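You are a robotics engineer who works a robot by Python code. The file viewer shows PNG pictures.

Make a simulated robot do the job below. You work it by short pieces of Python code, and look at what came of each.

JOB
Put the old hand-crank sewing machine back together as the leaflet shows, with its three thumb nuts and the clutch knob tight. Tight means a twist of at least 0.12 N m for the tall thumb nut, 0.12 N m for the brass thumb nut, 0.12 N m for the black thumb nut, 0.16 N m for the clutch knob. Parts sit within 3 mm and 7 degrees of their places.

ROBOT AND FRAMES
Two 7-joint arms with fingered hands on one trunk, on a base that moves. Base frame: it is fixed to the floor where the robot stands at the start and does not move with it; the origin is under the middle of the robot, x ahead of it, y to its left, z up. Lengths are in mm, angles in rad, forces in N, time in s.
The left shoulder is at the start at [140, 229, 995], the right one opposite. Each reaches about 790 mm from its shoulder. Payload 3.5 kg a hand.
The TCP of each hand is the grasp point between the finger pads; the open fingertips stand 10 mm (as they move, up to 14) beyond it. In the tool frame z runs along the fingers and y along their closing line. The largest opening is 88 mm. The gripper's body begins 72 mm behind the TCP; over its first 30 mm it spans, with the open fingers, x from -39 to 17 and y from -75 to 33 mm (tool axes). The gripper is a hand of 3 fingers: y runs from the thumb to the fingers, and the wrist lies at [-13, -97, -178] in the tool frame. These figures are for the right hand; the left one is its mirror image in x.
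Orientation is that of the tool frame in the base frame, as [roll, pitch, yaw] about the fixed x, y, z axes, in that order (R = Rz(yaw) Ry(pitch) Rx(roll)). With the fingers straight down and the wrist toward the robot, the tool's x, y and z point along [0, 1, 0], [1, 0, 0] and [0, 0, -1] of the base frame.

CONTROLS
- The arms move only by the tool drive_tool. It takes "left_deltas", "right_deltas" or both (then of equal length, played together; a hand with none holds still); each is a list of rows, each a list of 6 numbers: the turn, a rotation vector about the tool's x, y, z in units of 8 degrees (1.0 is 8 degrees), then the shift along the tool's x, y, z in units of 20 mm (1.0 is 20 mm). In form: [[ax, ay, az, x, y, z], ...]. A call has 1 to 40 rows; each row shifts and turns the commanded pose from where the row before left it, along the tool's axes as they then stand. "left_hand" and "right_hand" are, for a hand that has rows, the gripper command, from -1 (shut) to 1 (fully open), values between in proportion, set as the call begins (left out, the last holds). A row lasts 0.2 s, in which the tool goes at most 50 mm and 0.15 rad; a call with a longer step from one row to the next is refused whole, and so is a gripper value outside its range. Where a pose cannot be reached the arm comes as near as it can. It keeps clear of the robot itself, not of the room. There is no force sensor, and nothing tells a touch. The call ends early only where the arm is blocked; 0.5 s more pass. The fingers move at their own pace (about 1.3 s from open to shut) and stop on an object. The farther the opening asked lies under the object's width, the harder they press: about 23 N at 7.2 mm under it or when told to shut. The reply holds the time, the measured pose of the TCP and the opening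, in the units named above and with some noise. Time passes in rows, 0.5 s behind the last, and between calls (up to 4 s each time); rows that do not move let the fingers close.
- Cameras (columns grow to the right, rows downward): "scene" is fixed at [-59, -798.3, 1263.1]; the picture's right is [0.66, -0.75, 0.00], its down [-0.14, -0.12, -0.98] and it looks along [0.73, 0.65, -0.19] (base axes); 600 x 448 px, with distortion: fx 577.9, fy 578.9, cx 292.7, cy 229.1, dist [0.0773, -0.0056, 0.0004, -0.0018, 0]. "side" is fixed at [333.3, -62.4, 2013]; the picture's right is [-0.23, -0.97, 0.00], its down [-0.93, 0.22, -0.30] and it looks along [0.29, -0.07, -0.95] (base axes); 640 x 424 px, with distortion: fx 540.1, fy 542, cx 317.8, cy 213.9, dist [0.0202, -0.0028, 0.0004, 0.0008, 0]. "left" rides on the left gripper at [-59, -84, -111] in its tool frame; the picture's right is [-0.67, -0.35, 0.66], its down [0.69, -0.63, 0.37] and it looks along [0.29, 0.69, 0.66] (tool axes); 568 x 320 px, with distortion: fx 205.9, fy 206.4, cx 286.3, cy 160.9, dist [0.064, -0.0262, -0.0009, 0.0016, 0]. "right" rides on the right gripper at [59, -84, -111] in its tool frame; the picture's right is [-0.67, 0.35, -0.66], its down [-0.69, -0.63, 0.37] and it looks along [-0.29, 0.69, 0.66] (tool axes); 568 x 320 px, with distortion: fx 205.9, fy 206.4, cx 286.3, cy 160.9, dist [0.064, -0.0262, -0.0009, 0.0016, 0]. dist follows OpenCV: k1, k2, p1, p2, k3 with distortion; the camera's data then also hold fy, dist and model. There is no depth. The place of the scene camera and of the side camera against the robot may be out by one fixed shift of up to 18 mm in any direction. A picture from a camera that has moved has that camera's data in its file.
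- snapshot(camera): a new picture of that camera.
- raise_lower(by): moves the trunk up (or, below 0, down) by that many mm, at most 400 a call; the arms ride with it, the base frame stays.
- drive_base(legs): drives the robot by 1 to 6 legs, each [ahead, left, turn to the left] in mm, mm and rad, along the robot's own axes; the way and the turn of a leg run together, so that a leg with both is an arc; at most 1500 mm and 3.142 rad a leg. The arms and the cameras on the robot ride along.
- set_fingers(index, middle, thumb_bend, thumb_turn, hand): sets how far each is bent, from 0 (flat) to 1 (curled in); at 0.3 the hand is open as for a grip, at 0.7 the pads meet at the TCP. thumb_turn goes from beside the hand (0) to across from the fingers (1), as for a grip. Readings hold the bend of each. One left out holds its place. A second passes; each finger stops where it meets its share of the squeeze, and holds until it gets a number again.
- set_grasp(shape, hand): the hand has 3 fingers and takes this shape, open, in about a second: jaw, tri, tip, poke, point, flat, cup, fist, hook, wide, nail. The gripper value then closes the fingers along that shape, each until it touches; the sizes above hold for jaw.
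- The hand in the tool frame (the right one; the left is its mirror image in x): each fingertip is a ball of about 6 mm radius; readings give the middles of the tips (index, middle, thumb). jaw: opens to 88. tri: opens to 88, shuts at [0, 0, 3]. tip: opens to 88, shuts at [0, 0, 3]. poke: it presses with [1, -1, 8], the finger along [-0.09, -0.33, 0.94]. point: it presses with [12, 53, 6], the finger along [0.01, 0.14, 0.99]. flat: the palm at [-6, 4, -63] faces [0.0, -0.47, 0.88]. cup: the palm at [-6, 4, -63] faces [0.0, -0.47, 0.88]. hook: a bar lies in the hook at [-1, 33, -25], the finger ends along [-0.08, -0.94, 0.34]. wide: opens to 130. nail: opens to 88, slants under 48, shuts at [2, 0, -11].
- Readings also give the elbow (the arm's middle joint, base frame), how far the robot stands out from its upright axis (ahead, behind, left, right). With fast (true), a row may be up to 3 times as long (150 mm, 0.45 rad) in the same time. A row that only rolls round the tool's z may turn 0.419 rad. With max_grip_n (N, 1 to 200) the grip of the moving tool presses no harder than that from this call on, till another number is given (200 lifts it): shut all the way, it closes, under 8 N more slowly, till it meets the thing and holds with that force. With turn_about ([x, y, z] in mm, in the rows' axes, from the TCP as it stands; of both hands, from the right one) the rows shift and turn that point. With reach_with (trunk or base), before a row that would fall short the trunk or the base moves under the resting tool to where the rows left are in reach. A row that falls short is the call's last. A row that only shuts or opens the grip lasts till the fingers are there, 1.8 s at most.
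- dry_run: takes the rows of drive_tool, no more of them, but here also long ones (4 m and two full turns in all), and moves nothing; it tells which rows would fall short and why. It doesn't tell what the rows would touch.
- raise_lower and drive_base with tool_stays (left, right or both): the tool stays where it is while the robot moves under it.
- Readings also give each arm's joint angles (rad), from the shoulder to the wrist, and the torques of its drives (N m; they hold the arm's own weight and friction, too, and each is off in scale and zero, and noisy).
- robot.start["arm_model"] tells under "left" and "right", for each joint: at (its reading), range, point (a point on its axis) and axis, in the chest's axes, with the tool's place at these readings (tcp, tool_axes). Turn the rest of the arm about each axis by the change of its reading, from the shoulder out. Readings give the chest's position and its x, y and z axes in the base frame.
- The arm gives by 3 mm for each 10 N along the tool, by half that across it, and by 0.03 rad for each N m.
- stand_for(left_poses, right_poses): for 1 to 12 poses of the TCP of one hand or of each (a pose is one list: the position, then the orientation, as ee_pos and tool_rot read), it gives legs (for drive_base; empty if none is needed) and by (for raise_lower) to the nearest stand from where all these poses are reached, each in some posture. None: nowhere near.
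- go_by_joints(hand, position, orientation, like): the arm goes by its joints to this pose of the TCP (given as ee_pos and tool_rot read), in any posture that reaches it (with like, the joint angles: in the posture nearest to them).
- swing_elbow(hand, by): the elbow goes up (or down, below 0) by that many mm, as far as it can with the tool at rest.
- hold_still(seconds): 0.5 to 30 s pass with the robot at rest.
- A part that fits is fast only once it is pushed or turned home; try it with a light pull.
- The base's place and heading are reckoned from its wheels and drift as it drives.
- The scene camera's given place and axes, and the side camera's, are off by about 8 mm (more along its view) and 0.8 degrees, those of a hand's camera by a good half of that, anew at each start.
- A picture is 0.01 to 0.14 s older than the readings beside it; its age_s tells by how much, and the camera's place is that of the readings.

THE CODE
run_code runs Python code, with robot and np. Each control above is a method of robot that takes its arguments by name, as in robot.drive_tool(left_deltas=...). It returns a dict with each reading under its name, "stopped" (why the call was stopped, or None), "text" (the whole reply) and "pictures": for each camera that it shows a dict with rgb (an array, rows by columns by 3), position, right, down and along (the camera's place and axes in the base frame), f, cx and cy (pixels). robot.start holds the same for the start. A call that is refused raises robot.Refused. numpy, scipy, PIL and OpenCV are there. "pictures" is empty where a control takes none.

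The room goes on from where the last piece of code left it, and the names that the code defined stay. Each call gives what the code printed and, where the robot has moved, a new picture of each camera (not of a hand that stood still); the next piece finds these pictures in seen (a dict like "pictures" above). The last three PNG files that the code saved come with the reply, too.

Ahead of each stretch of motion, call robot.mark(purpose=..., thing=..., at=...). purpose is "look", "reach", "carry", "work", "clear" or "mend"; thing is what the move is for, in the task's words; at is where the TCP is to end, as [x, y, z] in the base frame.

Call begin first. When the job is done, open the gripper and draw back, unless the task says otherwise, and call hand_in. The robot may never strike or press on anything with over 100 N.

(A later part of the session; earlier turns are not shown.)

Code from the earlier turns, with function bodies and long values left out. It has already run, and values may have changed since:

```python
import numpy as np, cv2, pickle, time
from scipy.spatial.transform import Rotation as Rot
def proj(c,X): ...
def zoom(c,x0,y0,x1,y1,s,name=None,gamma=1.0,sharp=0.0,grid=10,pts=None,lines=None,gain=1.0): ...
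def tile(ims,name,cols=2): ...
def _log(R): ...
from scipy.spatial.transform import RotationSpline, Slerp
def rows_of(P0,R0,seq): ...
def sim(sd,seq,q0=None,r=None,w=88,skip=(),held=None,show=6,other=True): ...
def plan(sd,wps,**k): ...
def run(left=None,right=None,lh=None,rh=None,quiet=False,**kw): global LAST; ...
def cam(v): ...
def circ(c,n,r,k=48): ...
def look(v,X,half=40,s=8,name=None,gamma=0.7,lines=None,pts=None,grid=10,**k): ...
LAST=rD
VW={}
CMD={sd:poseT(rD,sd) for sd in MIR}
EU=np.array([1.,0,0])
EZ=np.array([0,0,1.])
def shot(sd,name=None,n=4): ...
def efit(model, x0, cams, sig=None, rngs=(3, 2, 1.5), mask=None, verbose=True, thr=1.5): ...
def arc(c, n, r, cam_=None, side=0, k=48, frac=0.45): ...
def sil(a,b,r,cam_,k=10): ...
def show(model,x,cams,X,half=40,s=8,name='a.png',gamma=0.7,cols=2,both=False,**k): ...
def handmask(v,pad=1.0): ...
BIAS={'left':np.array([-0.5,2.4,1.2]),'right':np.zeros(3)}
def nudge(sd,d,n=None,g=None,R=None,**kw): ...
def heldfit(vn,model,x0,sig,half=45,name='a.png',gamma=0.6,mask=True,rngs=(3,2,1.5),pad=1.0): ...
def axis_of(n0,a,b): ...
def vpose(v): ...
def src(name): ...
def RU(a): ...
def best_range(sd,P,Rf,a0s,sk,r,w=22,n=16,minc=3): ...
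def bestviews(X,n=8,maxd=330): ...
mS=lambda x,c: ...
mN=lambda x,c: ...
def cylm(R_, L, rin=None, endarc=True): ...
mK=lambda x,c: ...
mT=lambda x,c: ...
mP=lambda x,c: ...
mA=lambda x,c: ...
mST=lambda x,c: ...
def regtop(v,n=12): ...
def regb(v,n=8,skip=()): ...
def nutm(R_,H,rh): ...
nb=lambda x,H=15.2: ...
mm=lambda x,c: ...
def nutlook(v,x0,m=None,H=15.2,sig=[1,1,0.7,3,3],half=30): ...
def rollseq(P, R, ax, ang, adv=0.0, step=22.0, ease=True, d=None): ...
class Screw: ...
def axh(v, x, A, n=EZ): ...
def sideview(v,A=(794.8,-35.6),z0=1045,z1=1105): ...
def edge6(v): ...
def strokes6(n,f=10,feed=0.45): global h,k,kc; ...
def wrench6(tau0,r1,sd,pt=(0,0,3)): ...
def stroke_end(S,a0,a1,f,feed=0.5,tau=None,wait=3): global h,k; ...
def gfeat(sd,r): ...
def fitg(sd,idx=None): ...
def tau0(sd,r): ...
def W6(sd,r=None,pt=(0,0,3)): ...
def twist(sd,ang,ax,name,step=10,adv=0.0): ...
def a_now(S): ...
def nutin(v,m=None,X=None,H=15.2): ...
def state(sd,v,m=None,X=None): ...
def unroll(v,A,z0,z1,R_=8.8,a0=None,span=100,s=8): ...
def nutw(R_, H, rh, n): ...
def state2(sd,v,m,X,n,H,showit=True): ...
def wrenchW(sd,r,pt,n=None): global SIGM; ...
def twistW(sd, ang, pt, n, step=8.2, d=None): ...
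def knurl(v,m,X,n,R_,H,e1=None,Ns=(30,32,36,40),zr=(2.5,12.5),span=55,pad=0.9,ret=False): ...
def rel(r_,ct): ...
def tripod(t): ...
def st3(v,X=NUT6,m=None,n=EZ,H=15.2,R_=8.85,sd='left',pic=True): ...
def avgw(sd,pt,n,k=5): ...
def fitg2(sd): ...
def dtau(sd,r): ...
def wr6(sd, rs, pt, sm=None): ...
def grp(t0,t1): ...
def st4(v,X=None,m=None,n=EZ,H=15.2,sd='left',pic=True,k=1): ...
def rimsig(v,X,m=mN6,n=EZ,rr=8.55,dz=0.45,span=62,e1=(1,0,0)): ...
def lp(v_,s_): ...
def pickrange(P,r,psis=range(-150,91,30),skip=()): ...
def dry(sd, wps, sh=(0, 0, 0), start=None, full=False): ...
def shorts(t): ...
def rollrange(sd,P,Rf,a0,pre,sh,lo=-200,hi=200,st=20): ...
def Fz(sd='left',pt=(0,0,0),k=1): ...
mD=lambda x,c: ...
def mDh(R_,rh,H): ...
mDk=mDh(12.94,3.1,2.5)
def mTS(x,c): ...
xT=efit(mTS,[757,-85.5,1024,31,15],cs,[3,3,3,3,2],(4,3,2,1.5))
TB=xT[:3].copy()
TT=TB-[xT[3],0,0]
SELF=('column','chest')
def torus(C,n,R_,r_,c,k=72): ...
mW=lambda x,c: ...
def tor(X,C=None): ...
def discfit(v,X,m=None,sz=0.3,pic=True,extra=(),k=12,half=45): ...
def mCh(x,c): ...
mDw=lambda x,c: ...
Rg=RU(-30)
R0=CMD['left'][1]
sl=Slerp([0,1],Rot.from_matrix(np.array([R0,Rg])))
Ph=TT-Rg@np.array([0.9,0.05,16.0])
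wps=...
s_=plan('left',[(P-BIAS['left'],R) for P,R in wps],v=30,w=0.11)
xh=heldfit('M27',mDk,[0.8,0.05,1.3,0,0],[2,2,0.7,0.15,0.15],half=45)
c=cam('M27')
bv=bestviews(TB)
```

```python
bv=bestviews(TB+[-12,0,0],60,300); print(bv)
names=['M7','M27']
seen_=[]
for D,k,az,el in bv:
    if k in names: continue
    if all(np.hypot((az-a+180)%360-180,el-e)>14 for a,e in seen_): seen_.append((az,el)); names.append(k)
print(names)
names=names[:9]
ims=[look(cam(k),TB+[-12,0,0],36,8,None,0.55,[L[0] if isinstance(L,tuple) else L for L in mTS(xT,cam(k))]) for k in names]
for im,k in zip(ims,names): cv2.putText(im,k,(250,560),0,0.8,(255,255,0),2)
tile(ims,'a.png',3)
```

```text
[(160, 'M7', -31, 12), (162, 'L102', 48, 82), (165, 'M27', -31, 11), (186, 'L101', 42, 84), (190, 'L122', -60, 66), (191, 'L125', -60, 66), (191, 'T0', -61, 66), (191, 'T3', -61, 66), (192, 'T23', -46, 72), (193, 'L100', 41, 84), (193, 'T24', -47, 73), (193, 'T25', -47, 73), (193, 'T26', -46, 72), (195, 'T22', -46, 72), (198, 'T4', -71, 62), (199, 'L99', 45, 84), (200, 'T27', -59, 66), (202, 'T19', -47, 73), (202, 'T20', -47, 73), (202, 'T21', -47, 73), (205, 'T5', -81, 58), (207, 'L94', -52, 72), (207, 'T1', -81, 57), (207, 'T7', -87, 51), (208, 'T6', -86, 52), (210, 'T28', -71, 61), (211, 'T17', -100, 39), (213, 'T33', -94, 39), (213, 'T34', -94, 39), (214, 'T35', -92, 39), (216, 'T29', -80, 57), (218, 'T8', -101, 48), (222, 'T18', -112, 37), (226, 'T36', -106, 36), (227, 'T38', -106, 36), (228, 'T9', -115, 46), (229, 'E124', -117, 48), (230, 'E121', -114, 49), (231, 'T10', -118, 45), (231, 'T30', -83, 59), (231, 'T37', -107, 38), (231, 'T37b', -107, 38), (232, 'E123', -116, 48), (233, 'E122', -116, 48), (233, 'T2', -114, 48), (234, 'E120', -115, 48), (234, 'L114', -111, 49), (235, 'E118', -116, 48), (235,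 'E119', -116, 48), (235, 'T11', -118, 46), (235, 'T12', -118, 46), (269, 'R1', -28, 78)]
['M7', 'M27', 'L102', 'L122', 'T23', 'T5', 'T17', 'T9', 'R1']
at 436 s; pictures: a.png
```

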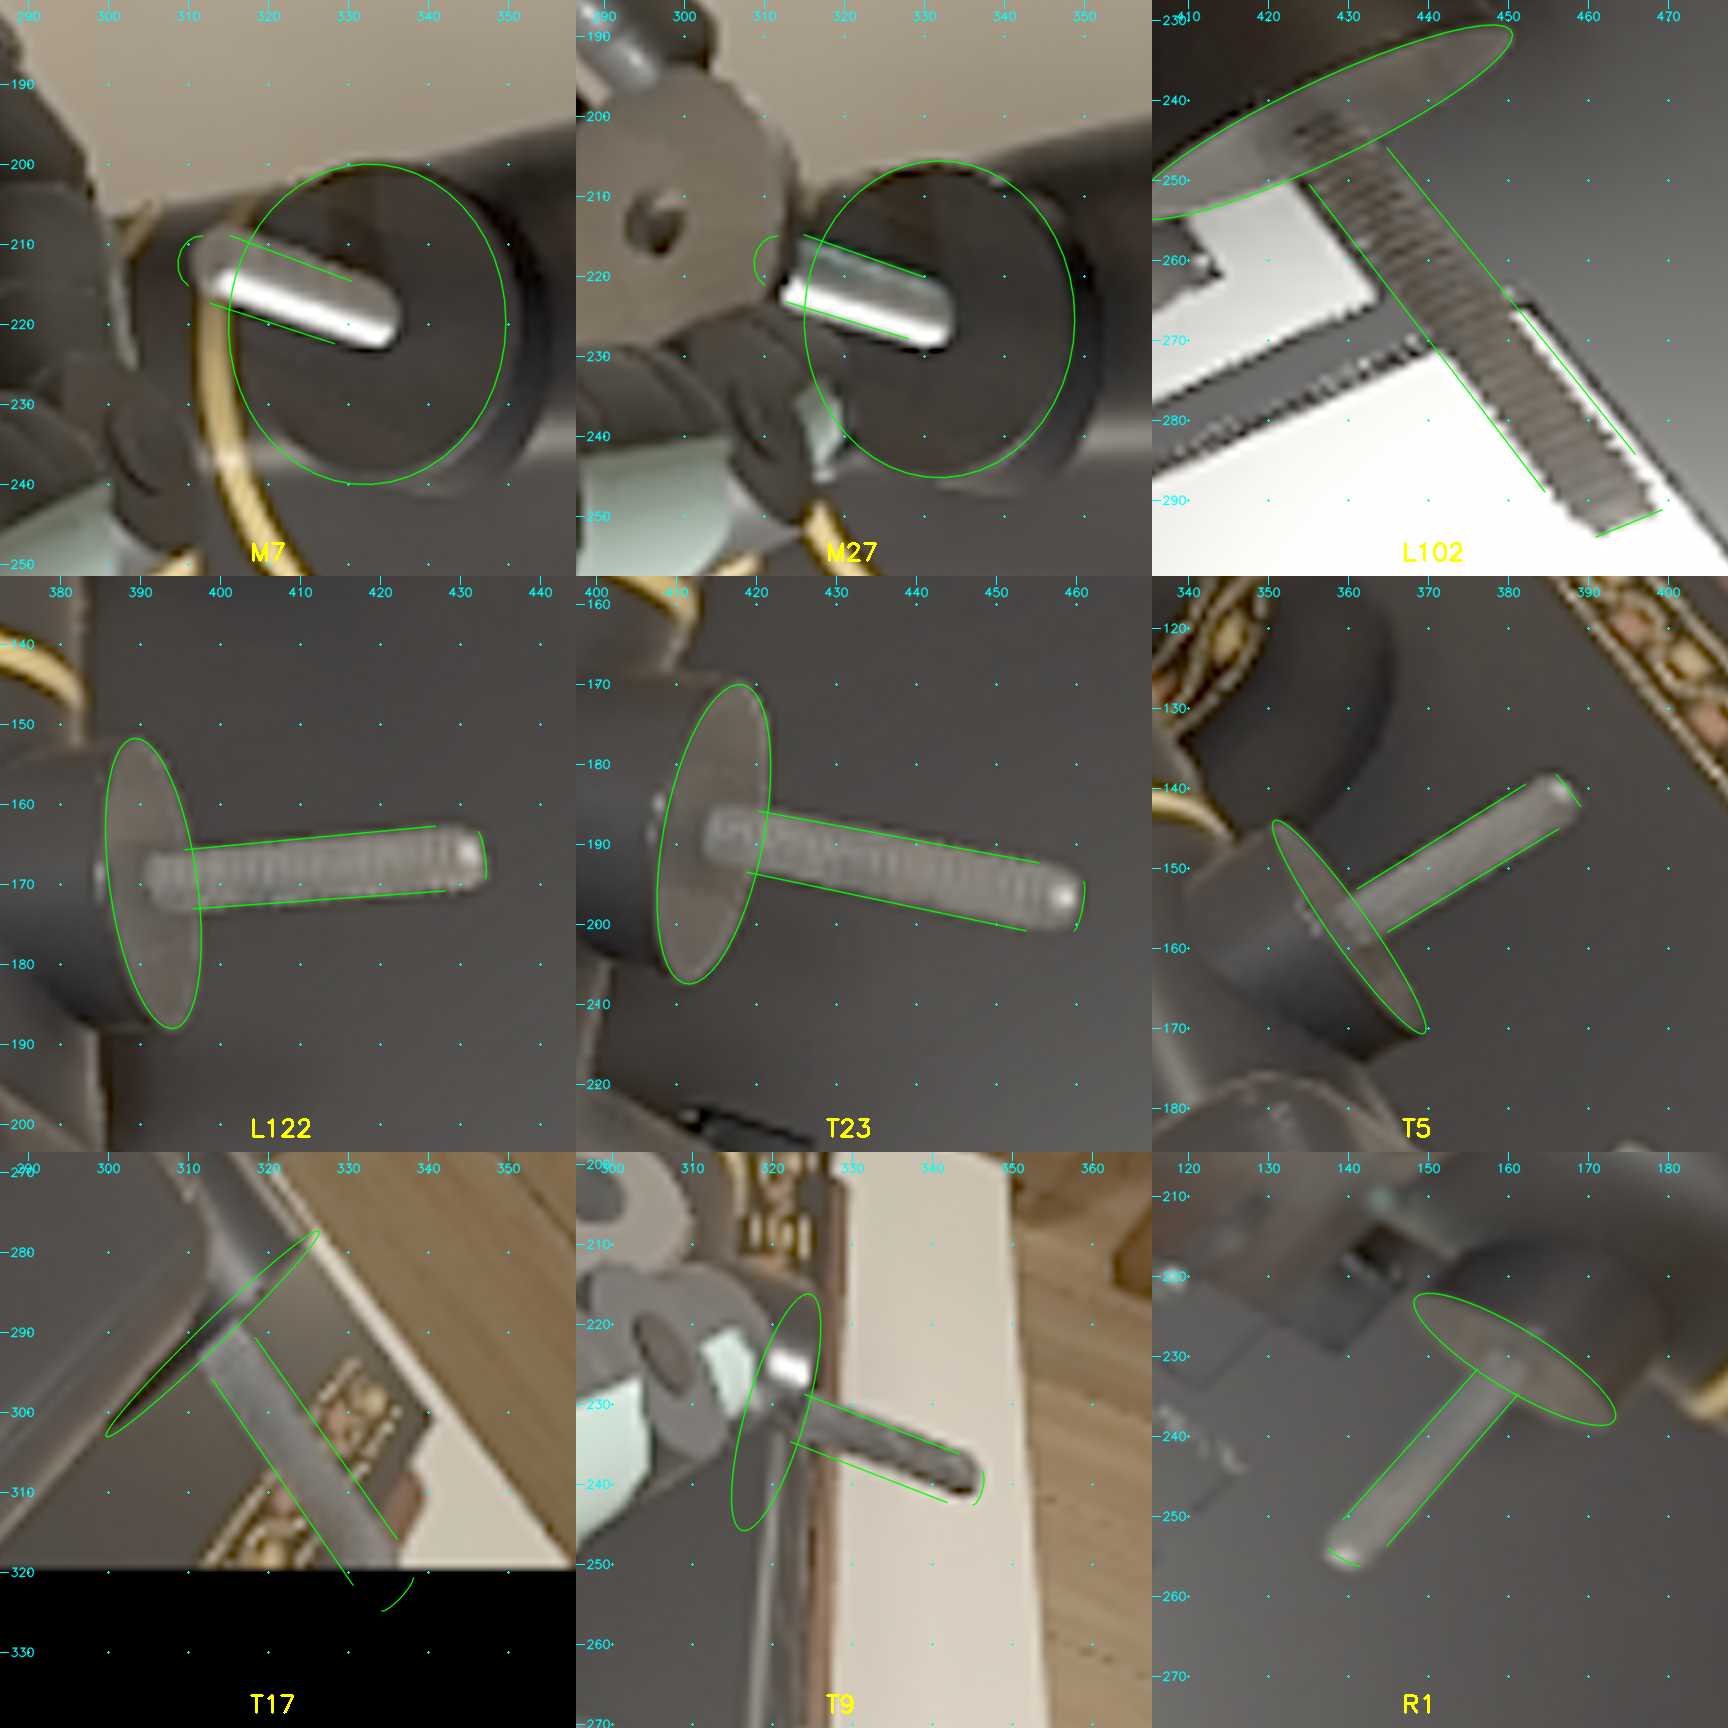

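```python
for i in range(5):
    s=robot.snapshot(camera='left'); print(np.round(s['pictures']['left']['position'],2),s.get('left_ee_pos'),list(s.keys())[:6])
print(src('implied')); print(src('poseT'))
for k in ('M7','M27'):
    v=VW[k]; print(k,v['Pe'].round(1),v['Pi'].round(1),v['cmd']['left'][0].round(1),np.degrees(_log(v['Ri']@RU(-30).T)).round(2),np.degrees(_log(v['Re']@RU(-30).T)).round(2))
c=cam('M27'); zoom(c,250,0,568,320,4,'a.png',0.6,grid=20)
```

```text
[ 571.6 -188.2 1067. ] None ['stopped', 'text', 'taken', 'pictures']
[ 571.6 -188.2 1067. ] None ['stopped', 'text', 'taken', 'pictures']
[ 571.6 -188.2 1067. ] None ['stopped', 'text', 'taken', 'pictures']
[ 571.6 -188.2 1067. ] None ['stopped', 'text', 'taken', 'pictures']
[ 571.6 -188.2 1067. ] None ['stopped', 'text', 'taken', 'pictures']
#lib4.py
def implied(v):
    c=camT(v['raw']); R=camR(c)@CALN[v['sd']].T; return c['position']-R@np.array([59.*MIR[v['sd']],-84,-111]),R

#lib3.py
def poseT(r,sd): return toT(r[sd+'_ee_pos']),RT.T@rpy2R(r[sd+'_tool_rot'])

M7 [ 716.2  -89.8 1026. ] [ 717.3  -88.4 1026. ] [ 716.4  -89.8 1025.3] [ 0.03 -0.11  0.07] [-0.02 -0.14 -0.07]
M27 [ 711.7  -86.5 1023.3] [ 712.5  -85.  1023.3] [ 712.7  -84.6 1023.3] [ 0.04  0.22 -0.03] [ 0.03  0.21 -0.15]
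at 436 s; pictures: a.png
```

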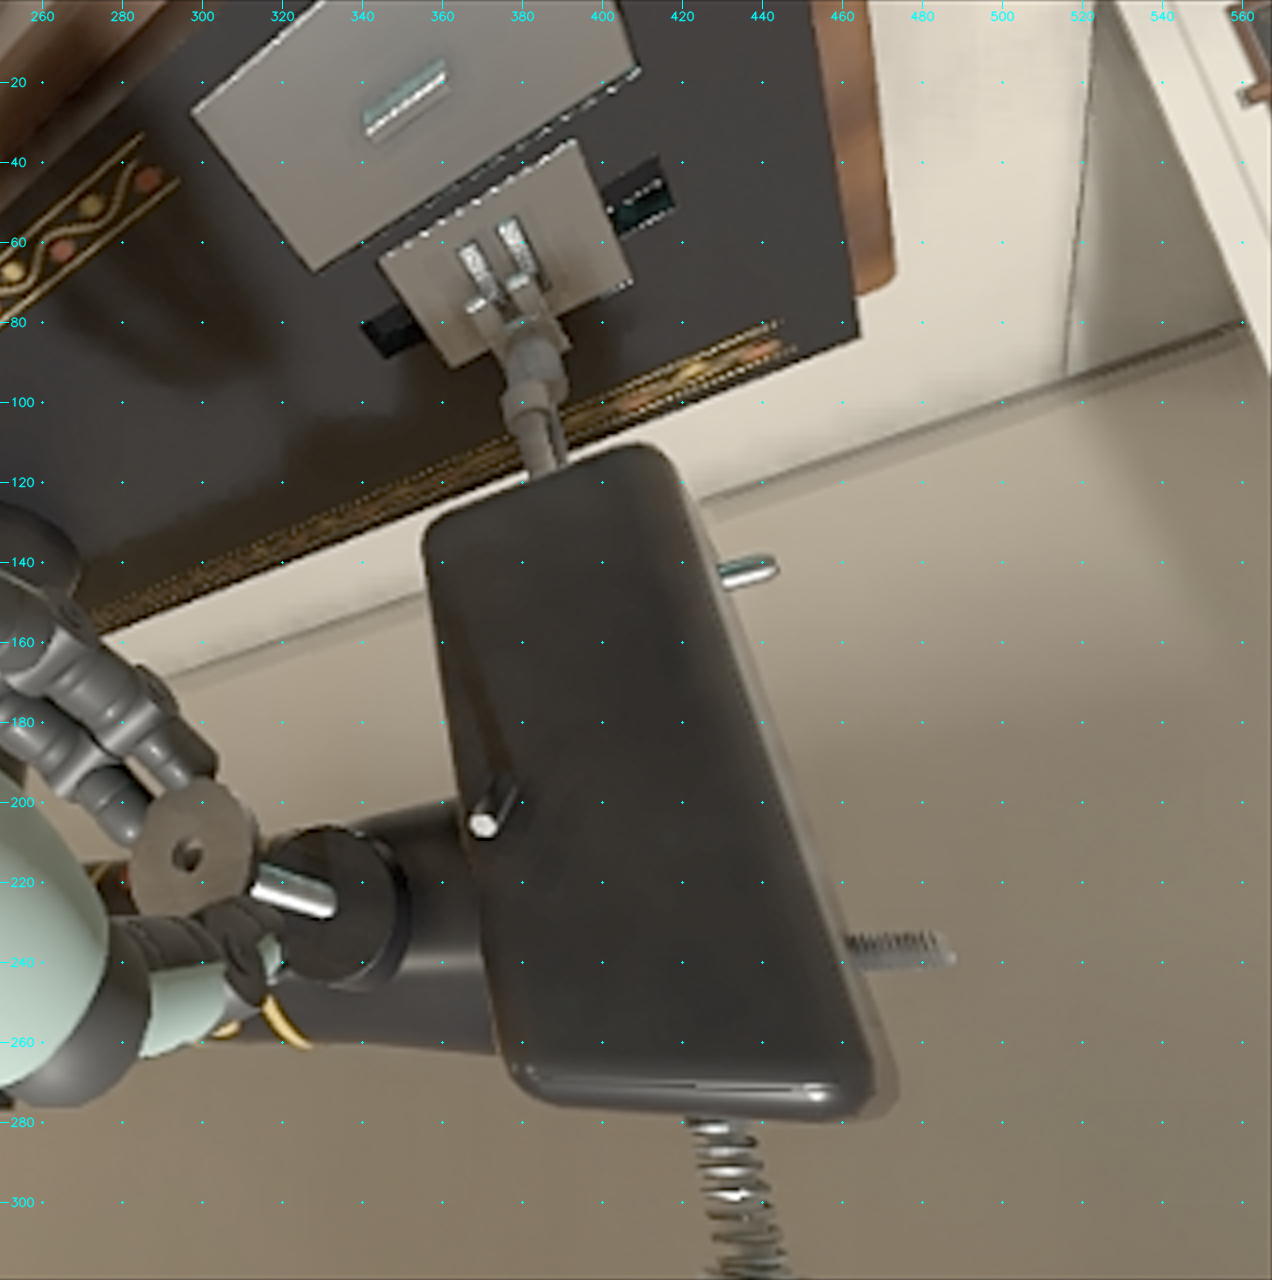

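```python
shot('scene','C25',24); shot('side','S6',24)
P,R=vpose('M27')
def discw(P,R,x,H=2.5,Rr=12.94):
    n=R@axis_of(EZ,x[3],x[4]); C=P+R@np.array(x[:3]); return C,n,[circ(C,n,Rr,48),circ(C+H*n,n,Rr,48),circ(C,n,3.1,20)]
C,n,LL=discw(P,R,xh); print(C)
ims=[]
for k in ('C25','S6'):
    c=cam(k); L2=[L[0] if isinstance(L,tuple) else L for L in mTS(xT,c)]
    ims+=[look(c,TT,22,18,None,0.6),look(c,TT,22,18,None,0.6,LL+L2)]
tile(ims,'a.png',2)
```

```text
[ 713.32  -87.25 1023.81]
at 436 s; pictures: a.png
```

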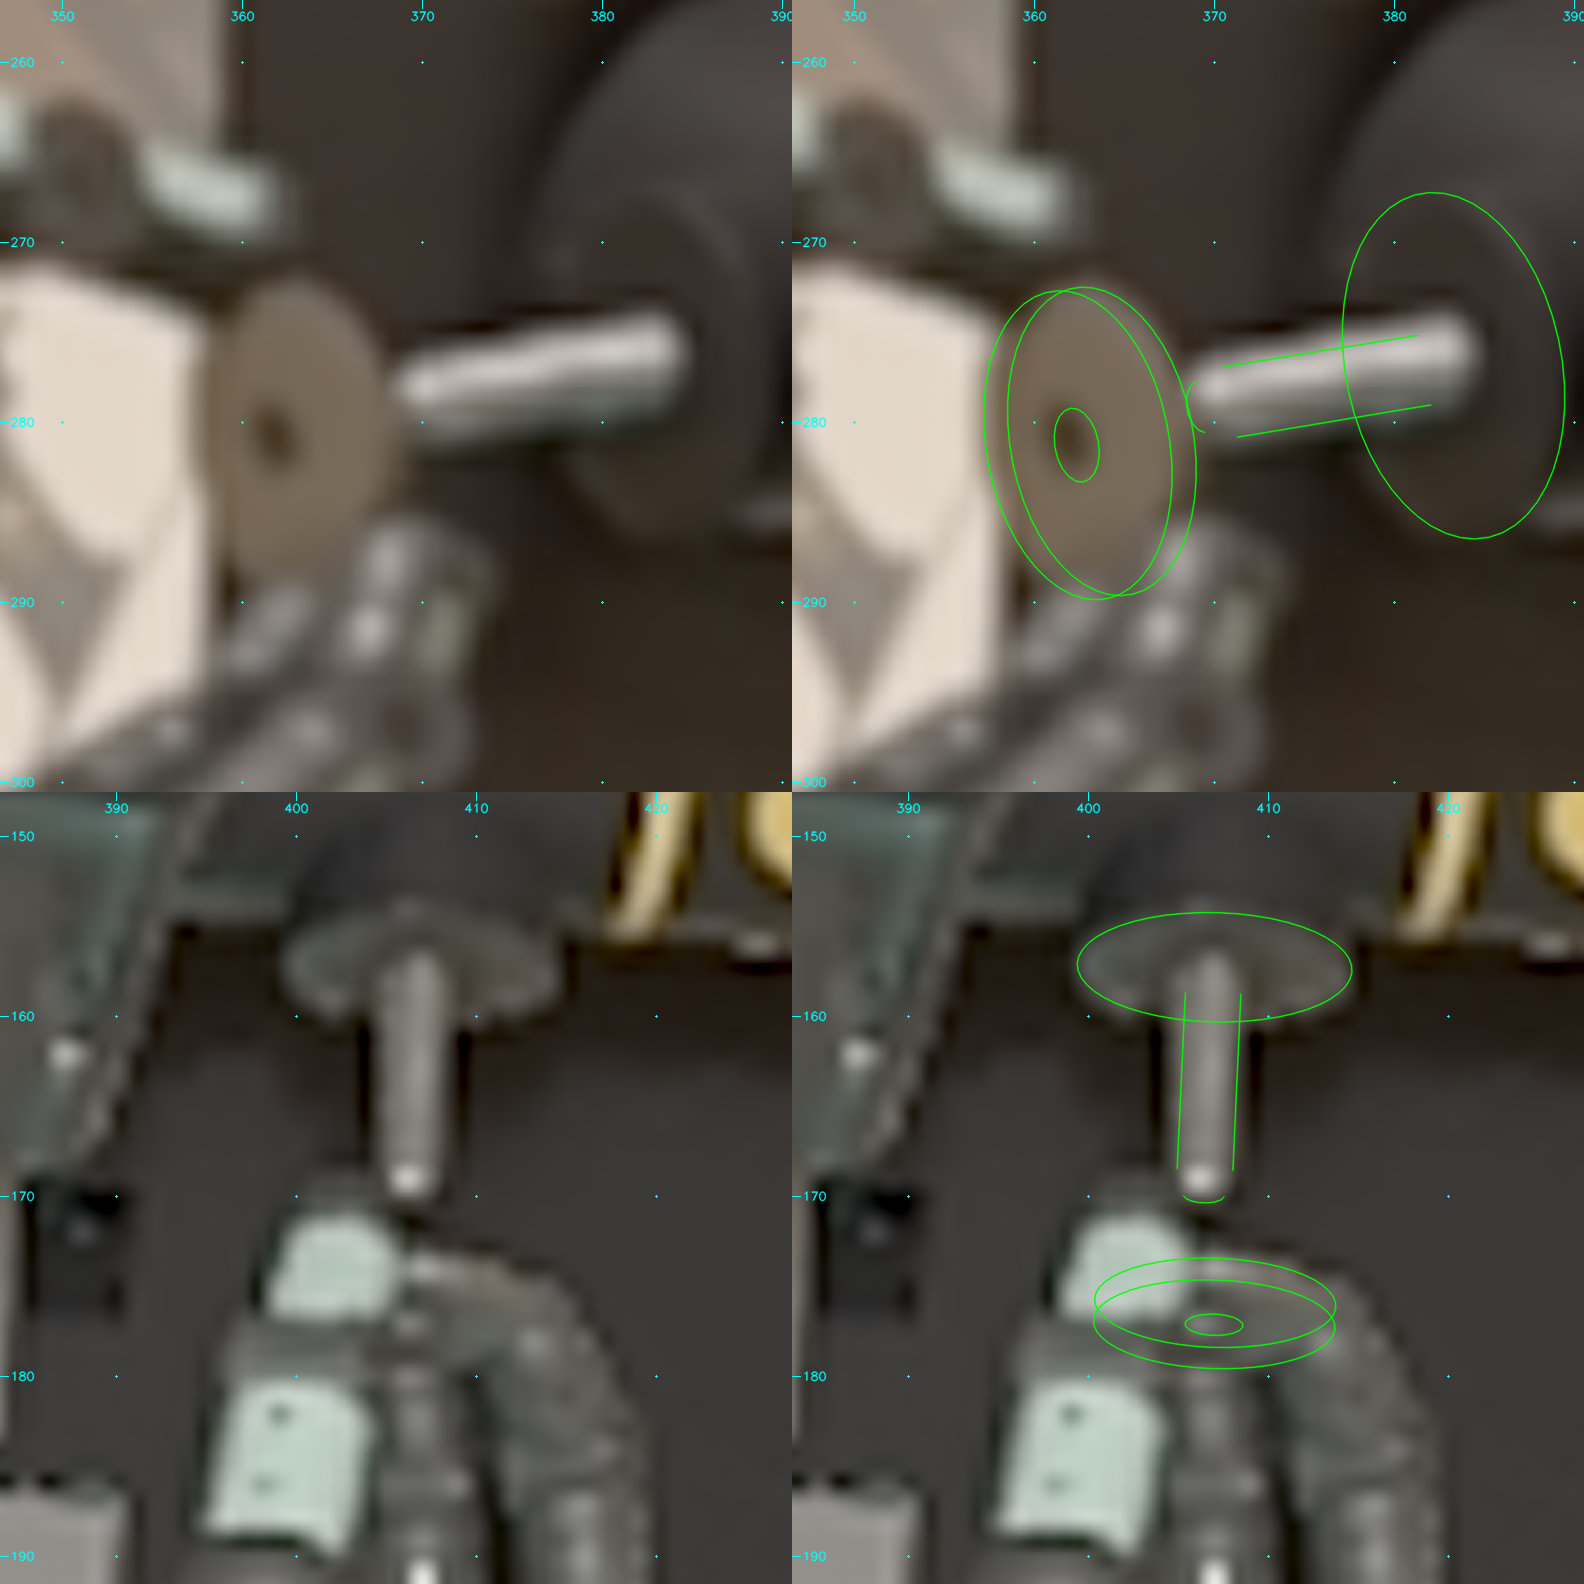

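```python
def mTS2(x,c):
    B=np.array(x[:3]); T=B-[27,0,0]
    return [circ(B,EU,14.88,64)]+sil(B-[1,0,0],T+[4,0,0],2.9,c,14)+[arc(B,EU,2.9,c,1,12,frac=0.35)]
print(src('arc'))
def studfit(v,x0=None,su=0.6,name='b.png',masks=()):
    c=cam(v); m=handmask(v,0.9).copy()
    for K in masks: cv2.fillPoly(m,[np.round(proj(c,K)).astype(np.int32)],1)
    c['mask']=m
    x=efit(mTS2,TB if x0 is None else x0,[c],[su,2,2],(3,2,1.5),thr=0.8)
    show(mTS2,x,[c],x,36,10,name,0.5,both=True); return x
xs=studfit('M27',TB+[-0.4,-1,0],masks=[circ(C+1.2*n,n,14.5,24)])
print(xs-C)
```

```text
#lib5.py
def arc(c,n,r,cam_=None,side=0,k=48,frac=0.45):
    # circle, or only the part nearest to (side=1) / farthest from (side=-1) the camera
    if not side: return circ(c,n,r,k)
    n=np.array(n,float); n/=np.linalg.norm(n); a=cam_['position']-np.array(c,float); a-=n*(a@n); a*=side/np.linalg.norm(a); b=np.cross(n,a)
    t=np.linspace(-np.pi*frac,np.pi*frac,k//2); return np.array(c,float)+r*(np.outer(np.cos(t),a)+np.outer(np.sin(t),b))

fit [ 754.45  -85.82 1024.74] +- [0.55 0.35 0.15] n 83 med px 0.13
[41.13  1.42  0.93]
at 436 s; pictures: b.png
```

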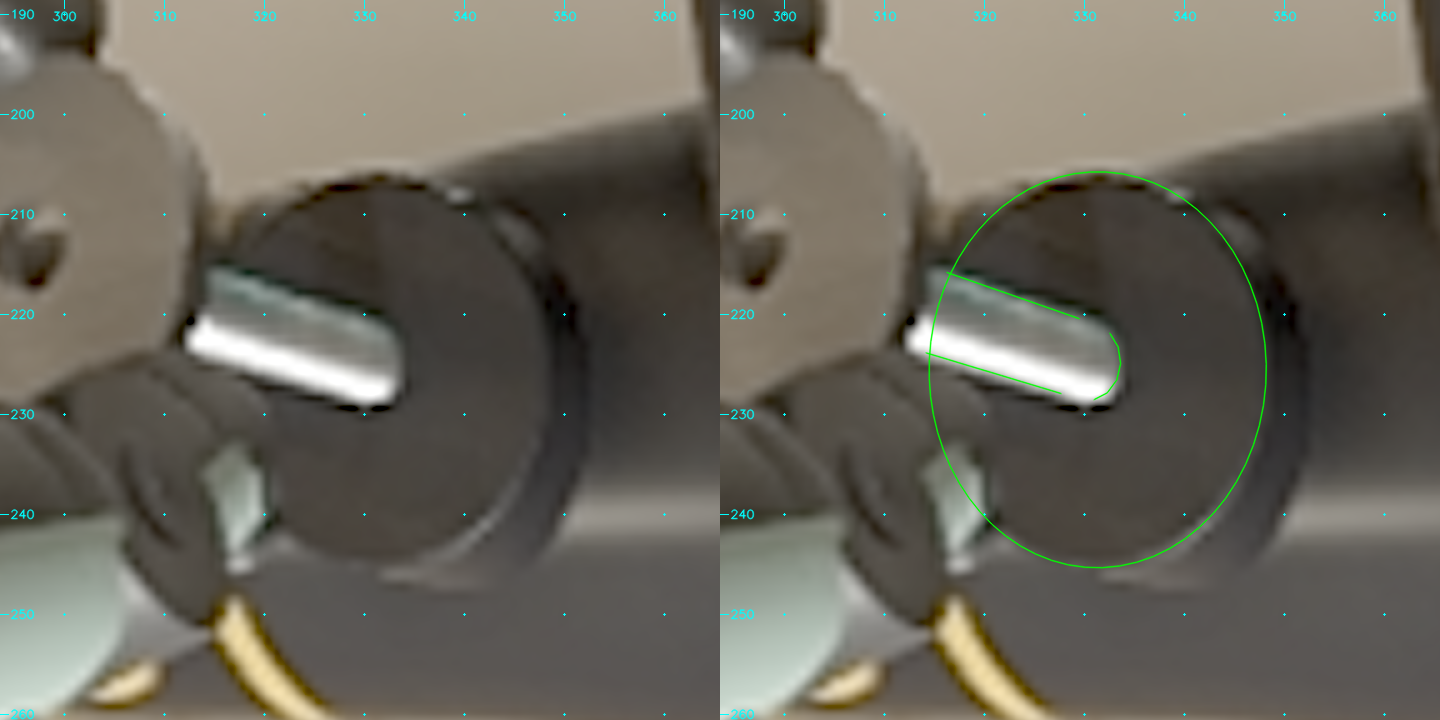

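```python
def meas7(name,xh0,m=None,Rm=14.5,xs0=None,pic=True):
    m=m or mDk; shot('left',name,12)
    xh=heldfit(name,m,xh0,[2,2,0.4,0.1,0.1],half=36)
    P,R=vpose(name); n=R@axis_of(EZ,xh[3],xh[4]); C=P+R@xh[:3]
    xs=studfit(name,xs0,masks=[circ(C+1.2*n,n,Rm,24)])
    print('stud - disc top centre',(xs-C).round(2),'tips',LAST[ 'left_fingertips']); return xh,xs,C
r=nudge('left',[9.3,1.3,0.9],n=2)
xh,xs,C=meas7('M28',xh,xs0=xs)
```

```text
NOTE ["left joints allow a turn about the tool's z of: [1.222, -2.618]"]
left P [ 719.9  -85.4 1023.1] err [-2.1 -2.1 -1.1] rot [ 0.   0.2 -0.3] w 20.6 q [ 1.23  0.15 -1.25  1.99  0.88 -2.18 -0.35] elb [ 632.  224. 1060.] stop None
M28 ee-cmd [-2.1 -2.1 -1.1] cam-cmd [-1.7 -1.1  1.2] rot [ 0.04  0.22 -0.08]
fit [ 1.61  0.23  1.15 -0.   -0.  ] +- [0.24 0.31 0.39 0.1  0.1 ] n 53 med px 0.21
fit [ 754.69  -85.63 1024.85] +- [0.57 0.34 0.18] n 65 med px 0.23
stud - disc top centre [33.42  0.75  0.01] tips [[-4.7, 15.1, 3.3], [9.2, 15.6, 3.2], [0.0, -17.7, 2.3]]
at 437 s; pictures: scene, left, side, a.png, b.png
```

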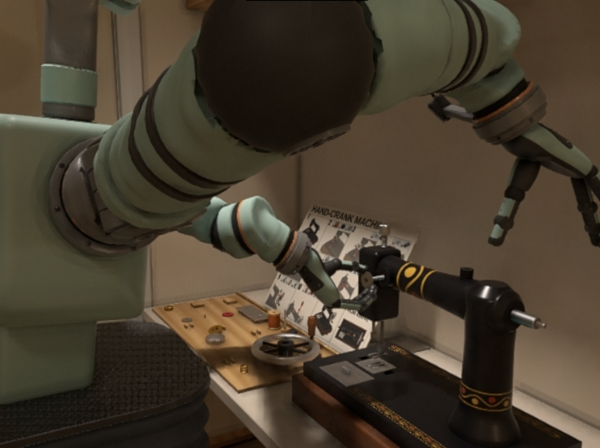

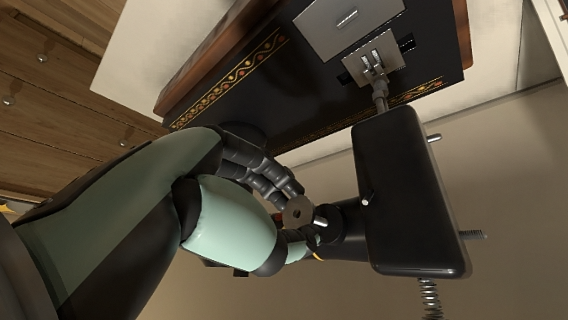

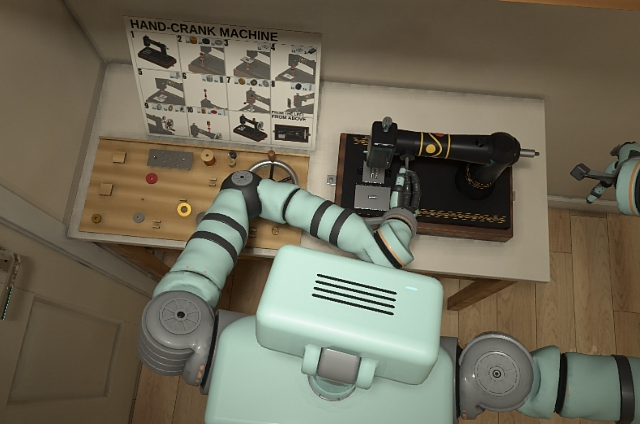

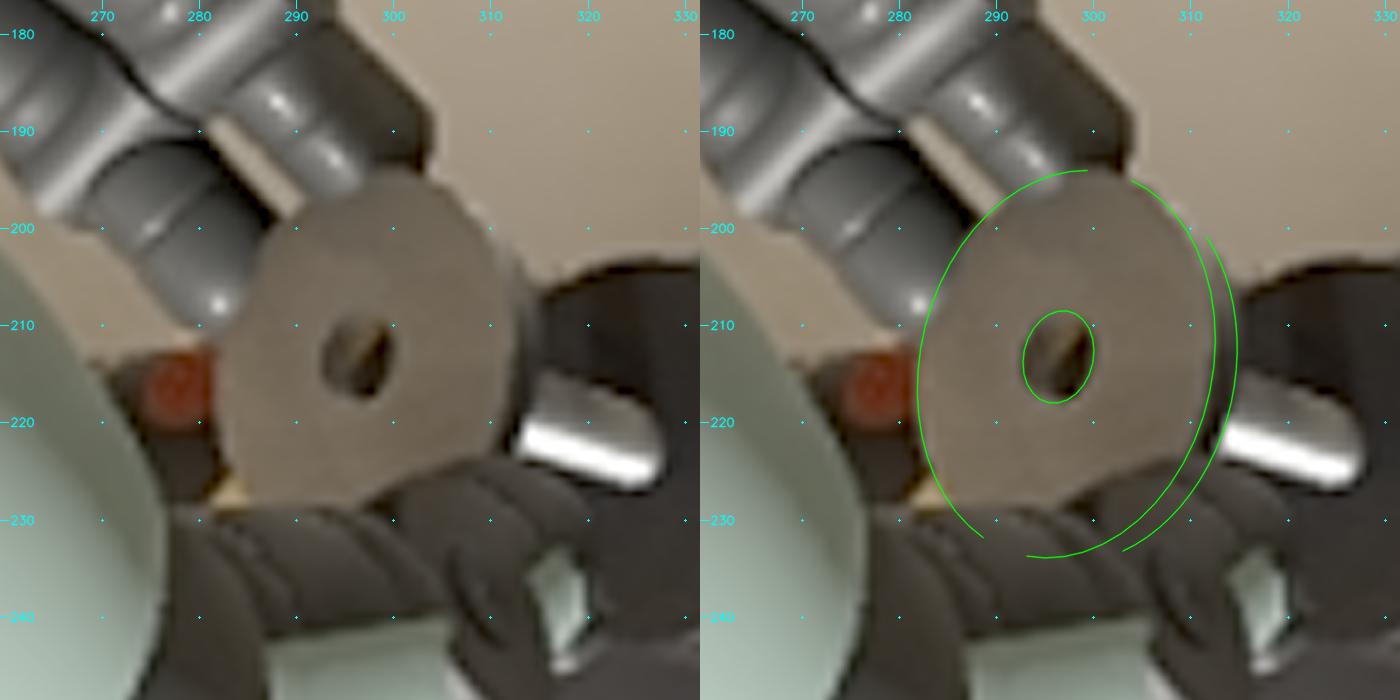

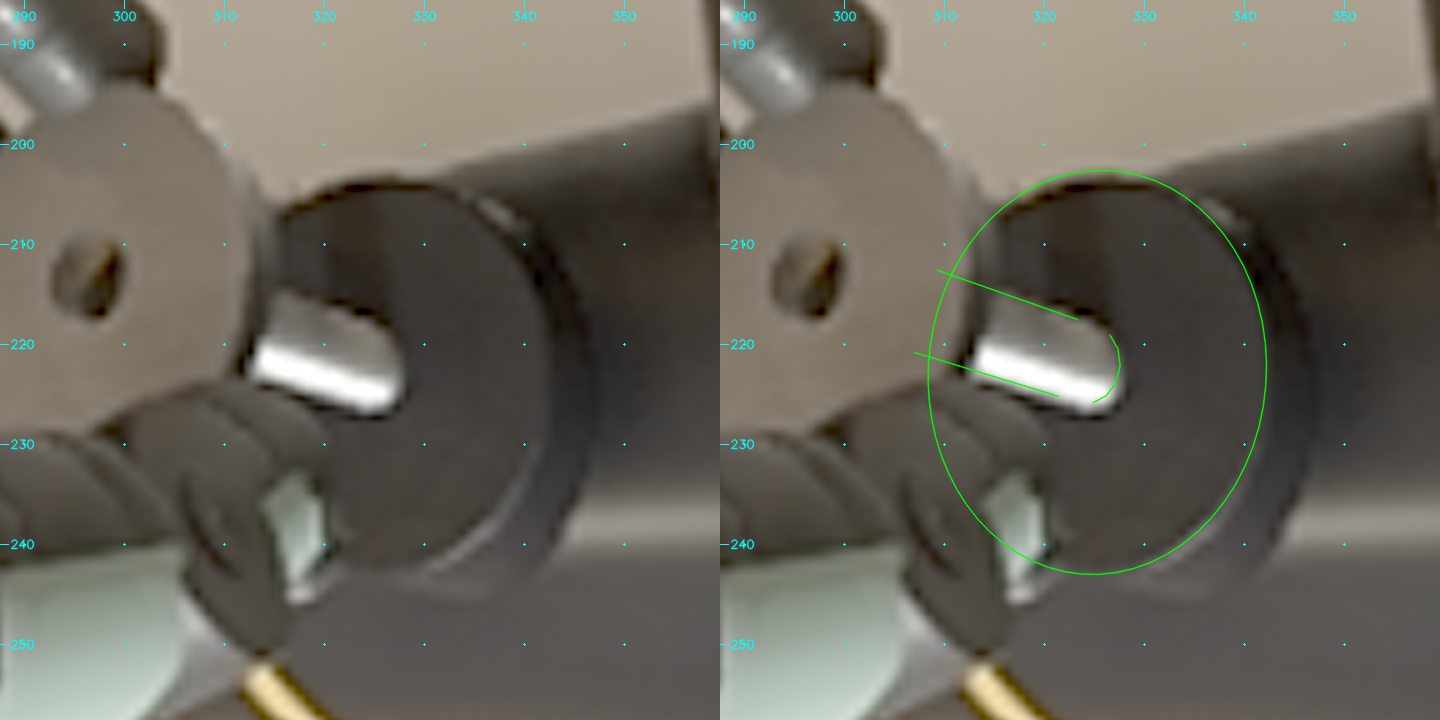

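```python
P,R=CMD['left']
r=run(left=[(P+[2.5,0.7,0.2],R),(P+[4.8,0.7,0.2],R),(P+[6.8,0.7,0.2],R)])
print(Fz())
xh,xs,C=meas7('M29',xh,xs0=xs)
```

```text
NOTE ["left joints allow a turn about the tool's z of: [1.222, -2.618]"]
left P [ 725.5  -83.8 1024.6] err [-3.3 -1.2  0.2] rot [ 0.   0.2 -0.2] w 20.7 q [ 1.24  0.16 -1.24  1.99  0.88 -2.15 -0.36] elb [ 638.  227. 1067.] stop None
[ 0.5 -1.7 -0.9]
M29 ee-cmd [-3.3 -1.2  0.2] cam-cmd [-1.4  0.1  0. ] rot [ 0.07  0.29 -0.22]
fit [ 1.97  0.57  1.1  -0.   -0.  ] +- [0.24 0.29 0.38 0.1  0.1 ] n 54 med px 0.19
fit [ 754.85  -85.2  1024.77] +- [0.58 0.39 0.26] n 47 med px 0.25
stud - disc top centre [27.28 -0.08 -0.21] tips [[-4.7, 15.1, 3.3], [9.2, 15.6, 3.2], [0.0, -17.7, 2.3]]
at 439 s; pictures: scene, left, side, a.png, b.png
```

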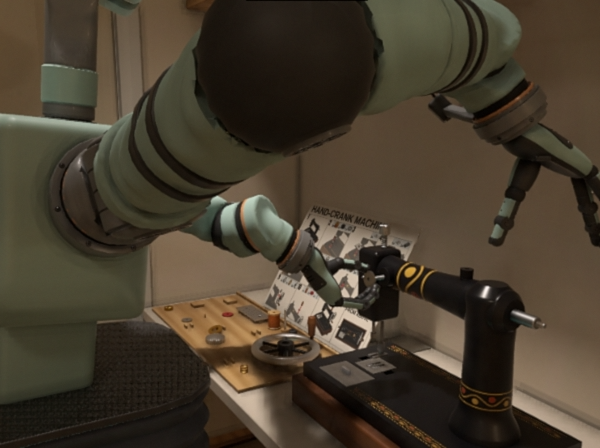

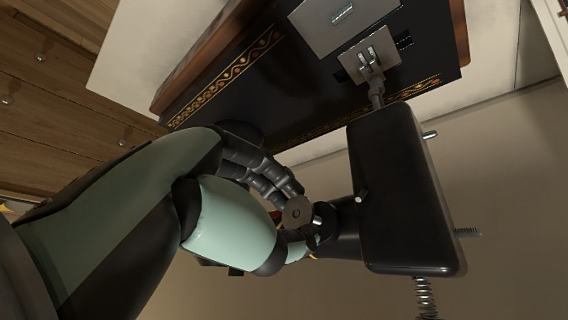

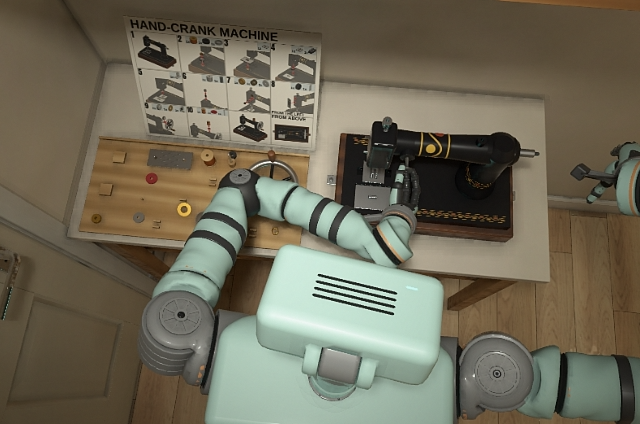

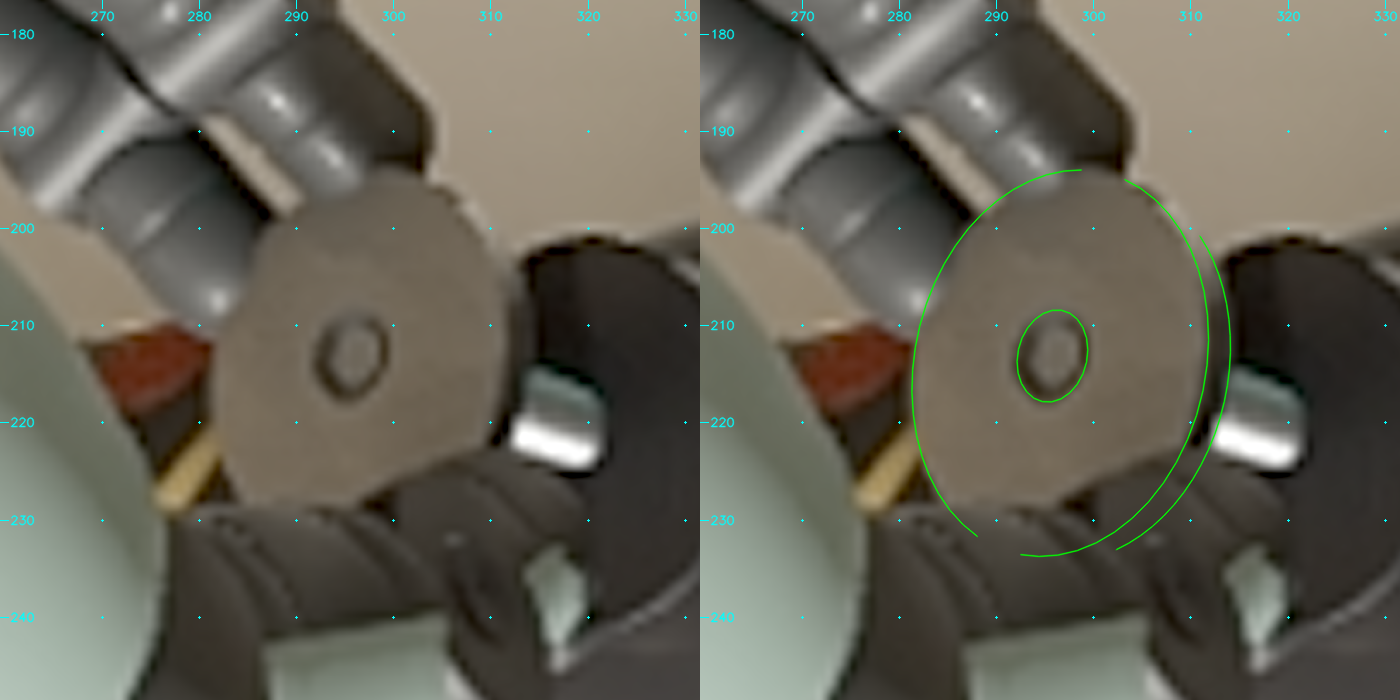

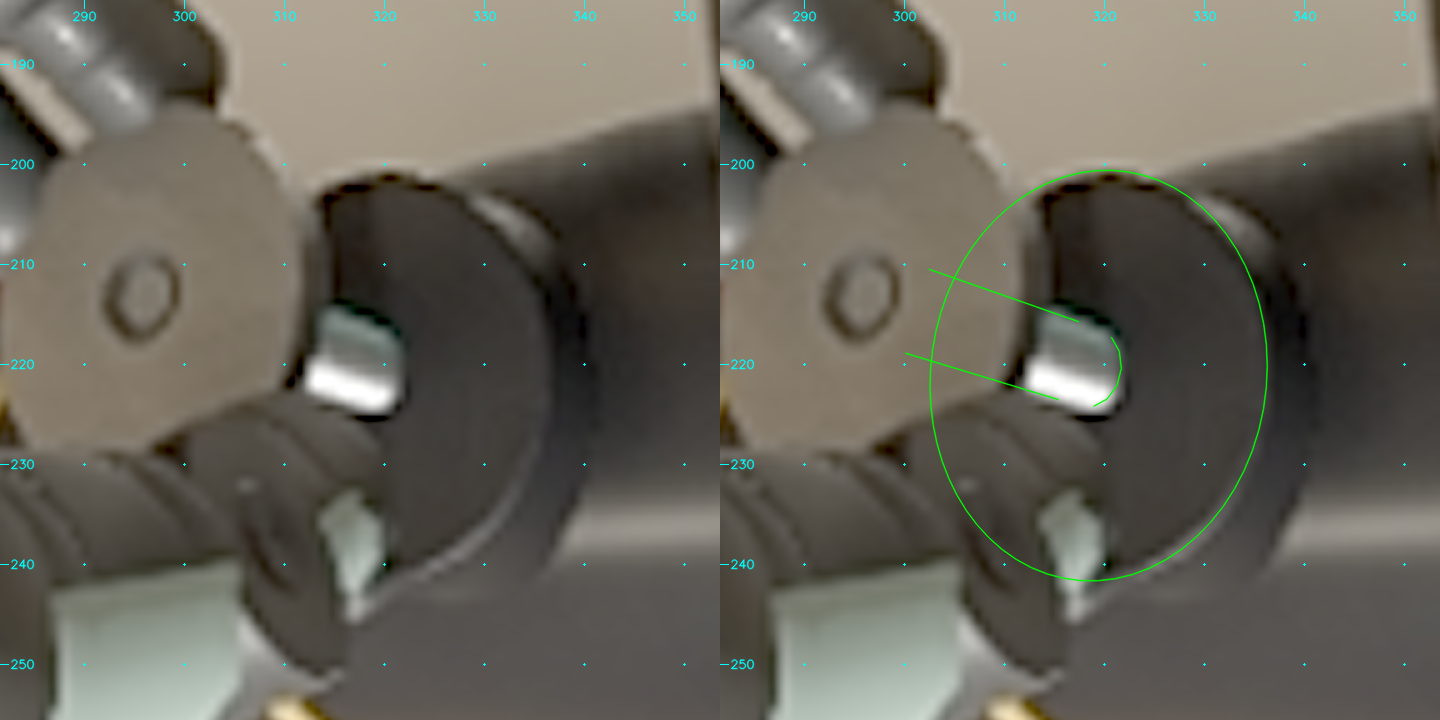

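```python
P,R=CMD['left']
r=run(left=[(P+[d,0,0],R) for d in (3,8,13,17,19.5)])
print(Fz())
xh,xs,C=meas7('M30',xh,xs0=xs)
```

```text
NOTE ["left joints allow a turn about the tool's z of: [1.396, -2.618]"]
left P [ 743.2  -83.2 1023.8] err [-5.1 -0.6 -0.6] rot [-0.   0.3 -0.1] w 18.7 q [ 1.27  0.19 -1.24  1.94  0.86 -2.06 -0.41] elb [ 642.  228. 1072.] stop None
[ 0.3 -2.5 -1.9]
M30 ee-cmd [-5.1 -0.6 -0.6] cam-cmd [-3.9 -0.2  0.6] rot [-0.05  0.24 -0.16]
fit [ 1.4   1.58  1.07 -0.   -0.  ] +- [0.26 0.4  0.39 0.1  0.1 ] n 41 med px 0.37
fit [ 754.82  -85.23 1023.8 ] +- [0.59 0.42 0.36] n 19 med px 0.15
stud - disc top centre [ 9.96 -0.24  0.08] tips [[-5.5, 15.8, 3.1], [10.1, 15.6, 2.8], [-0.6, -16.4, 3.0]]
at 440 s; pictures: scene, left, side, a.png, b.png
```

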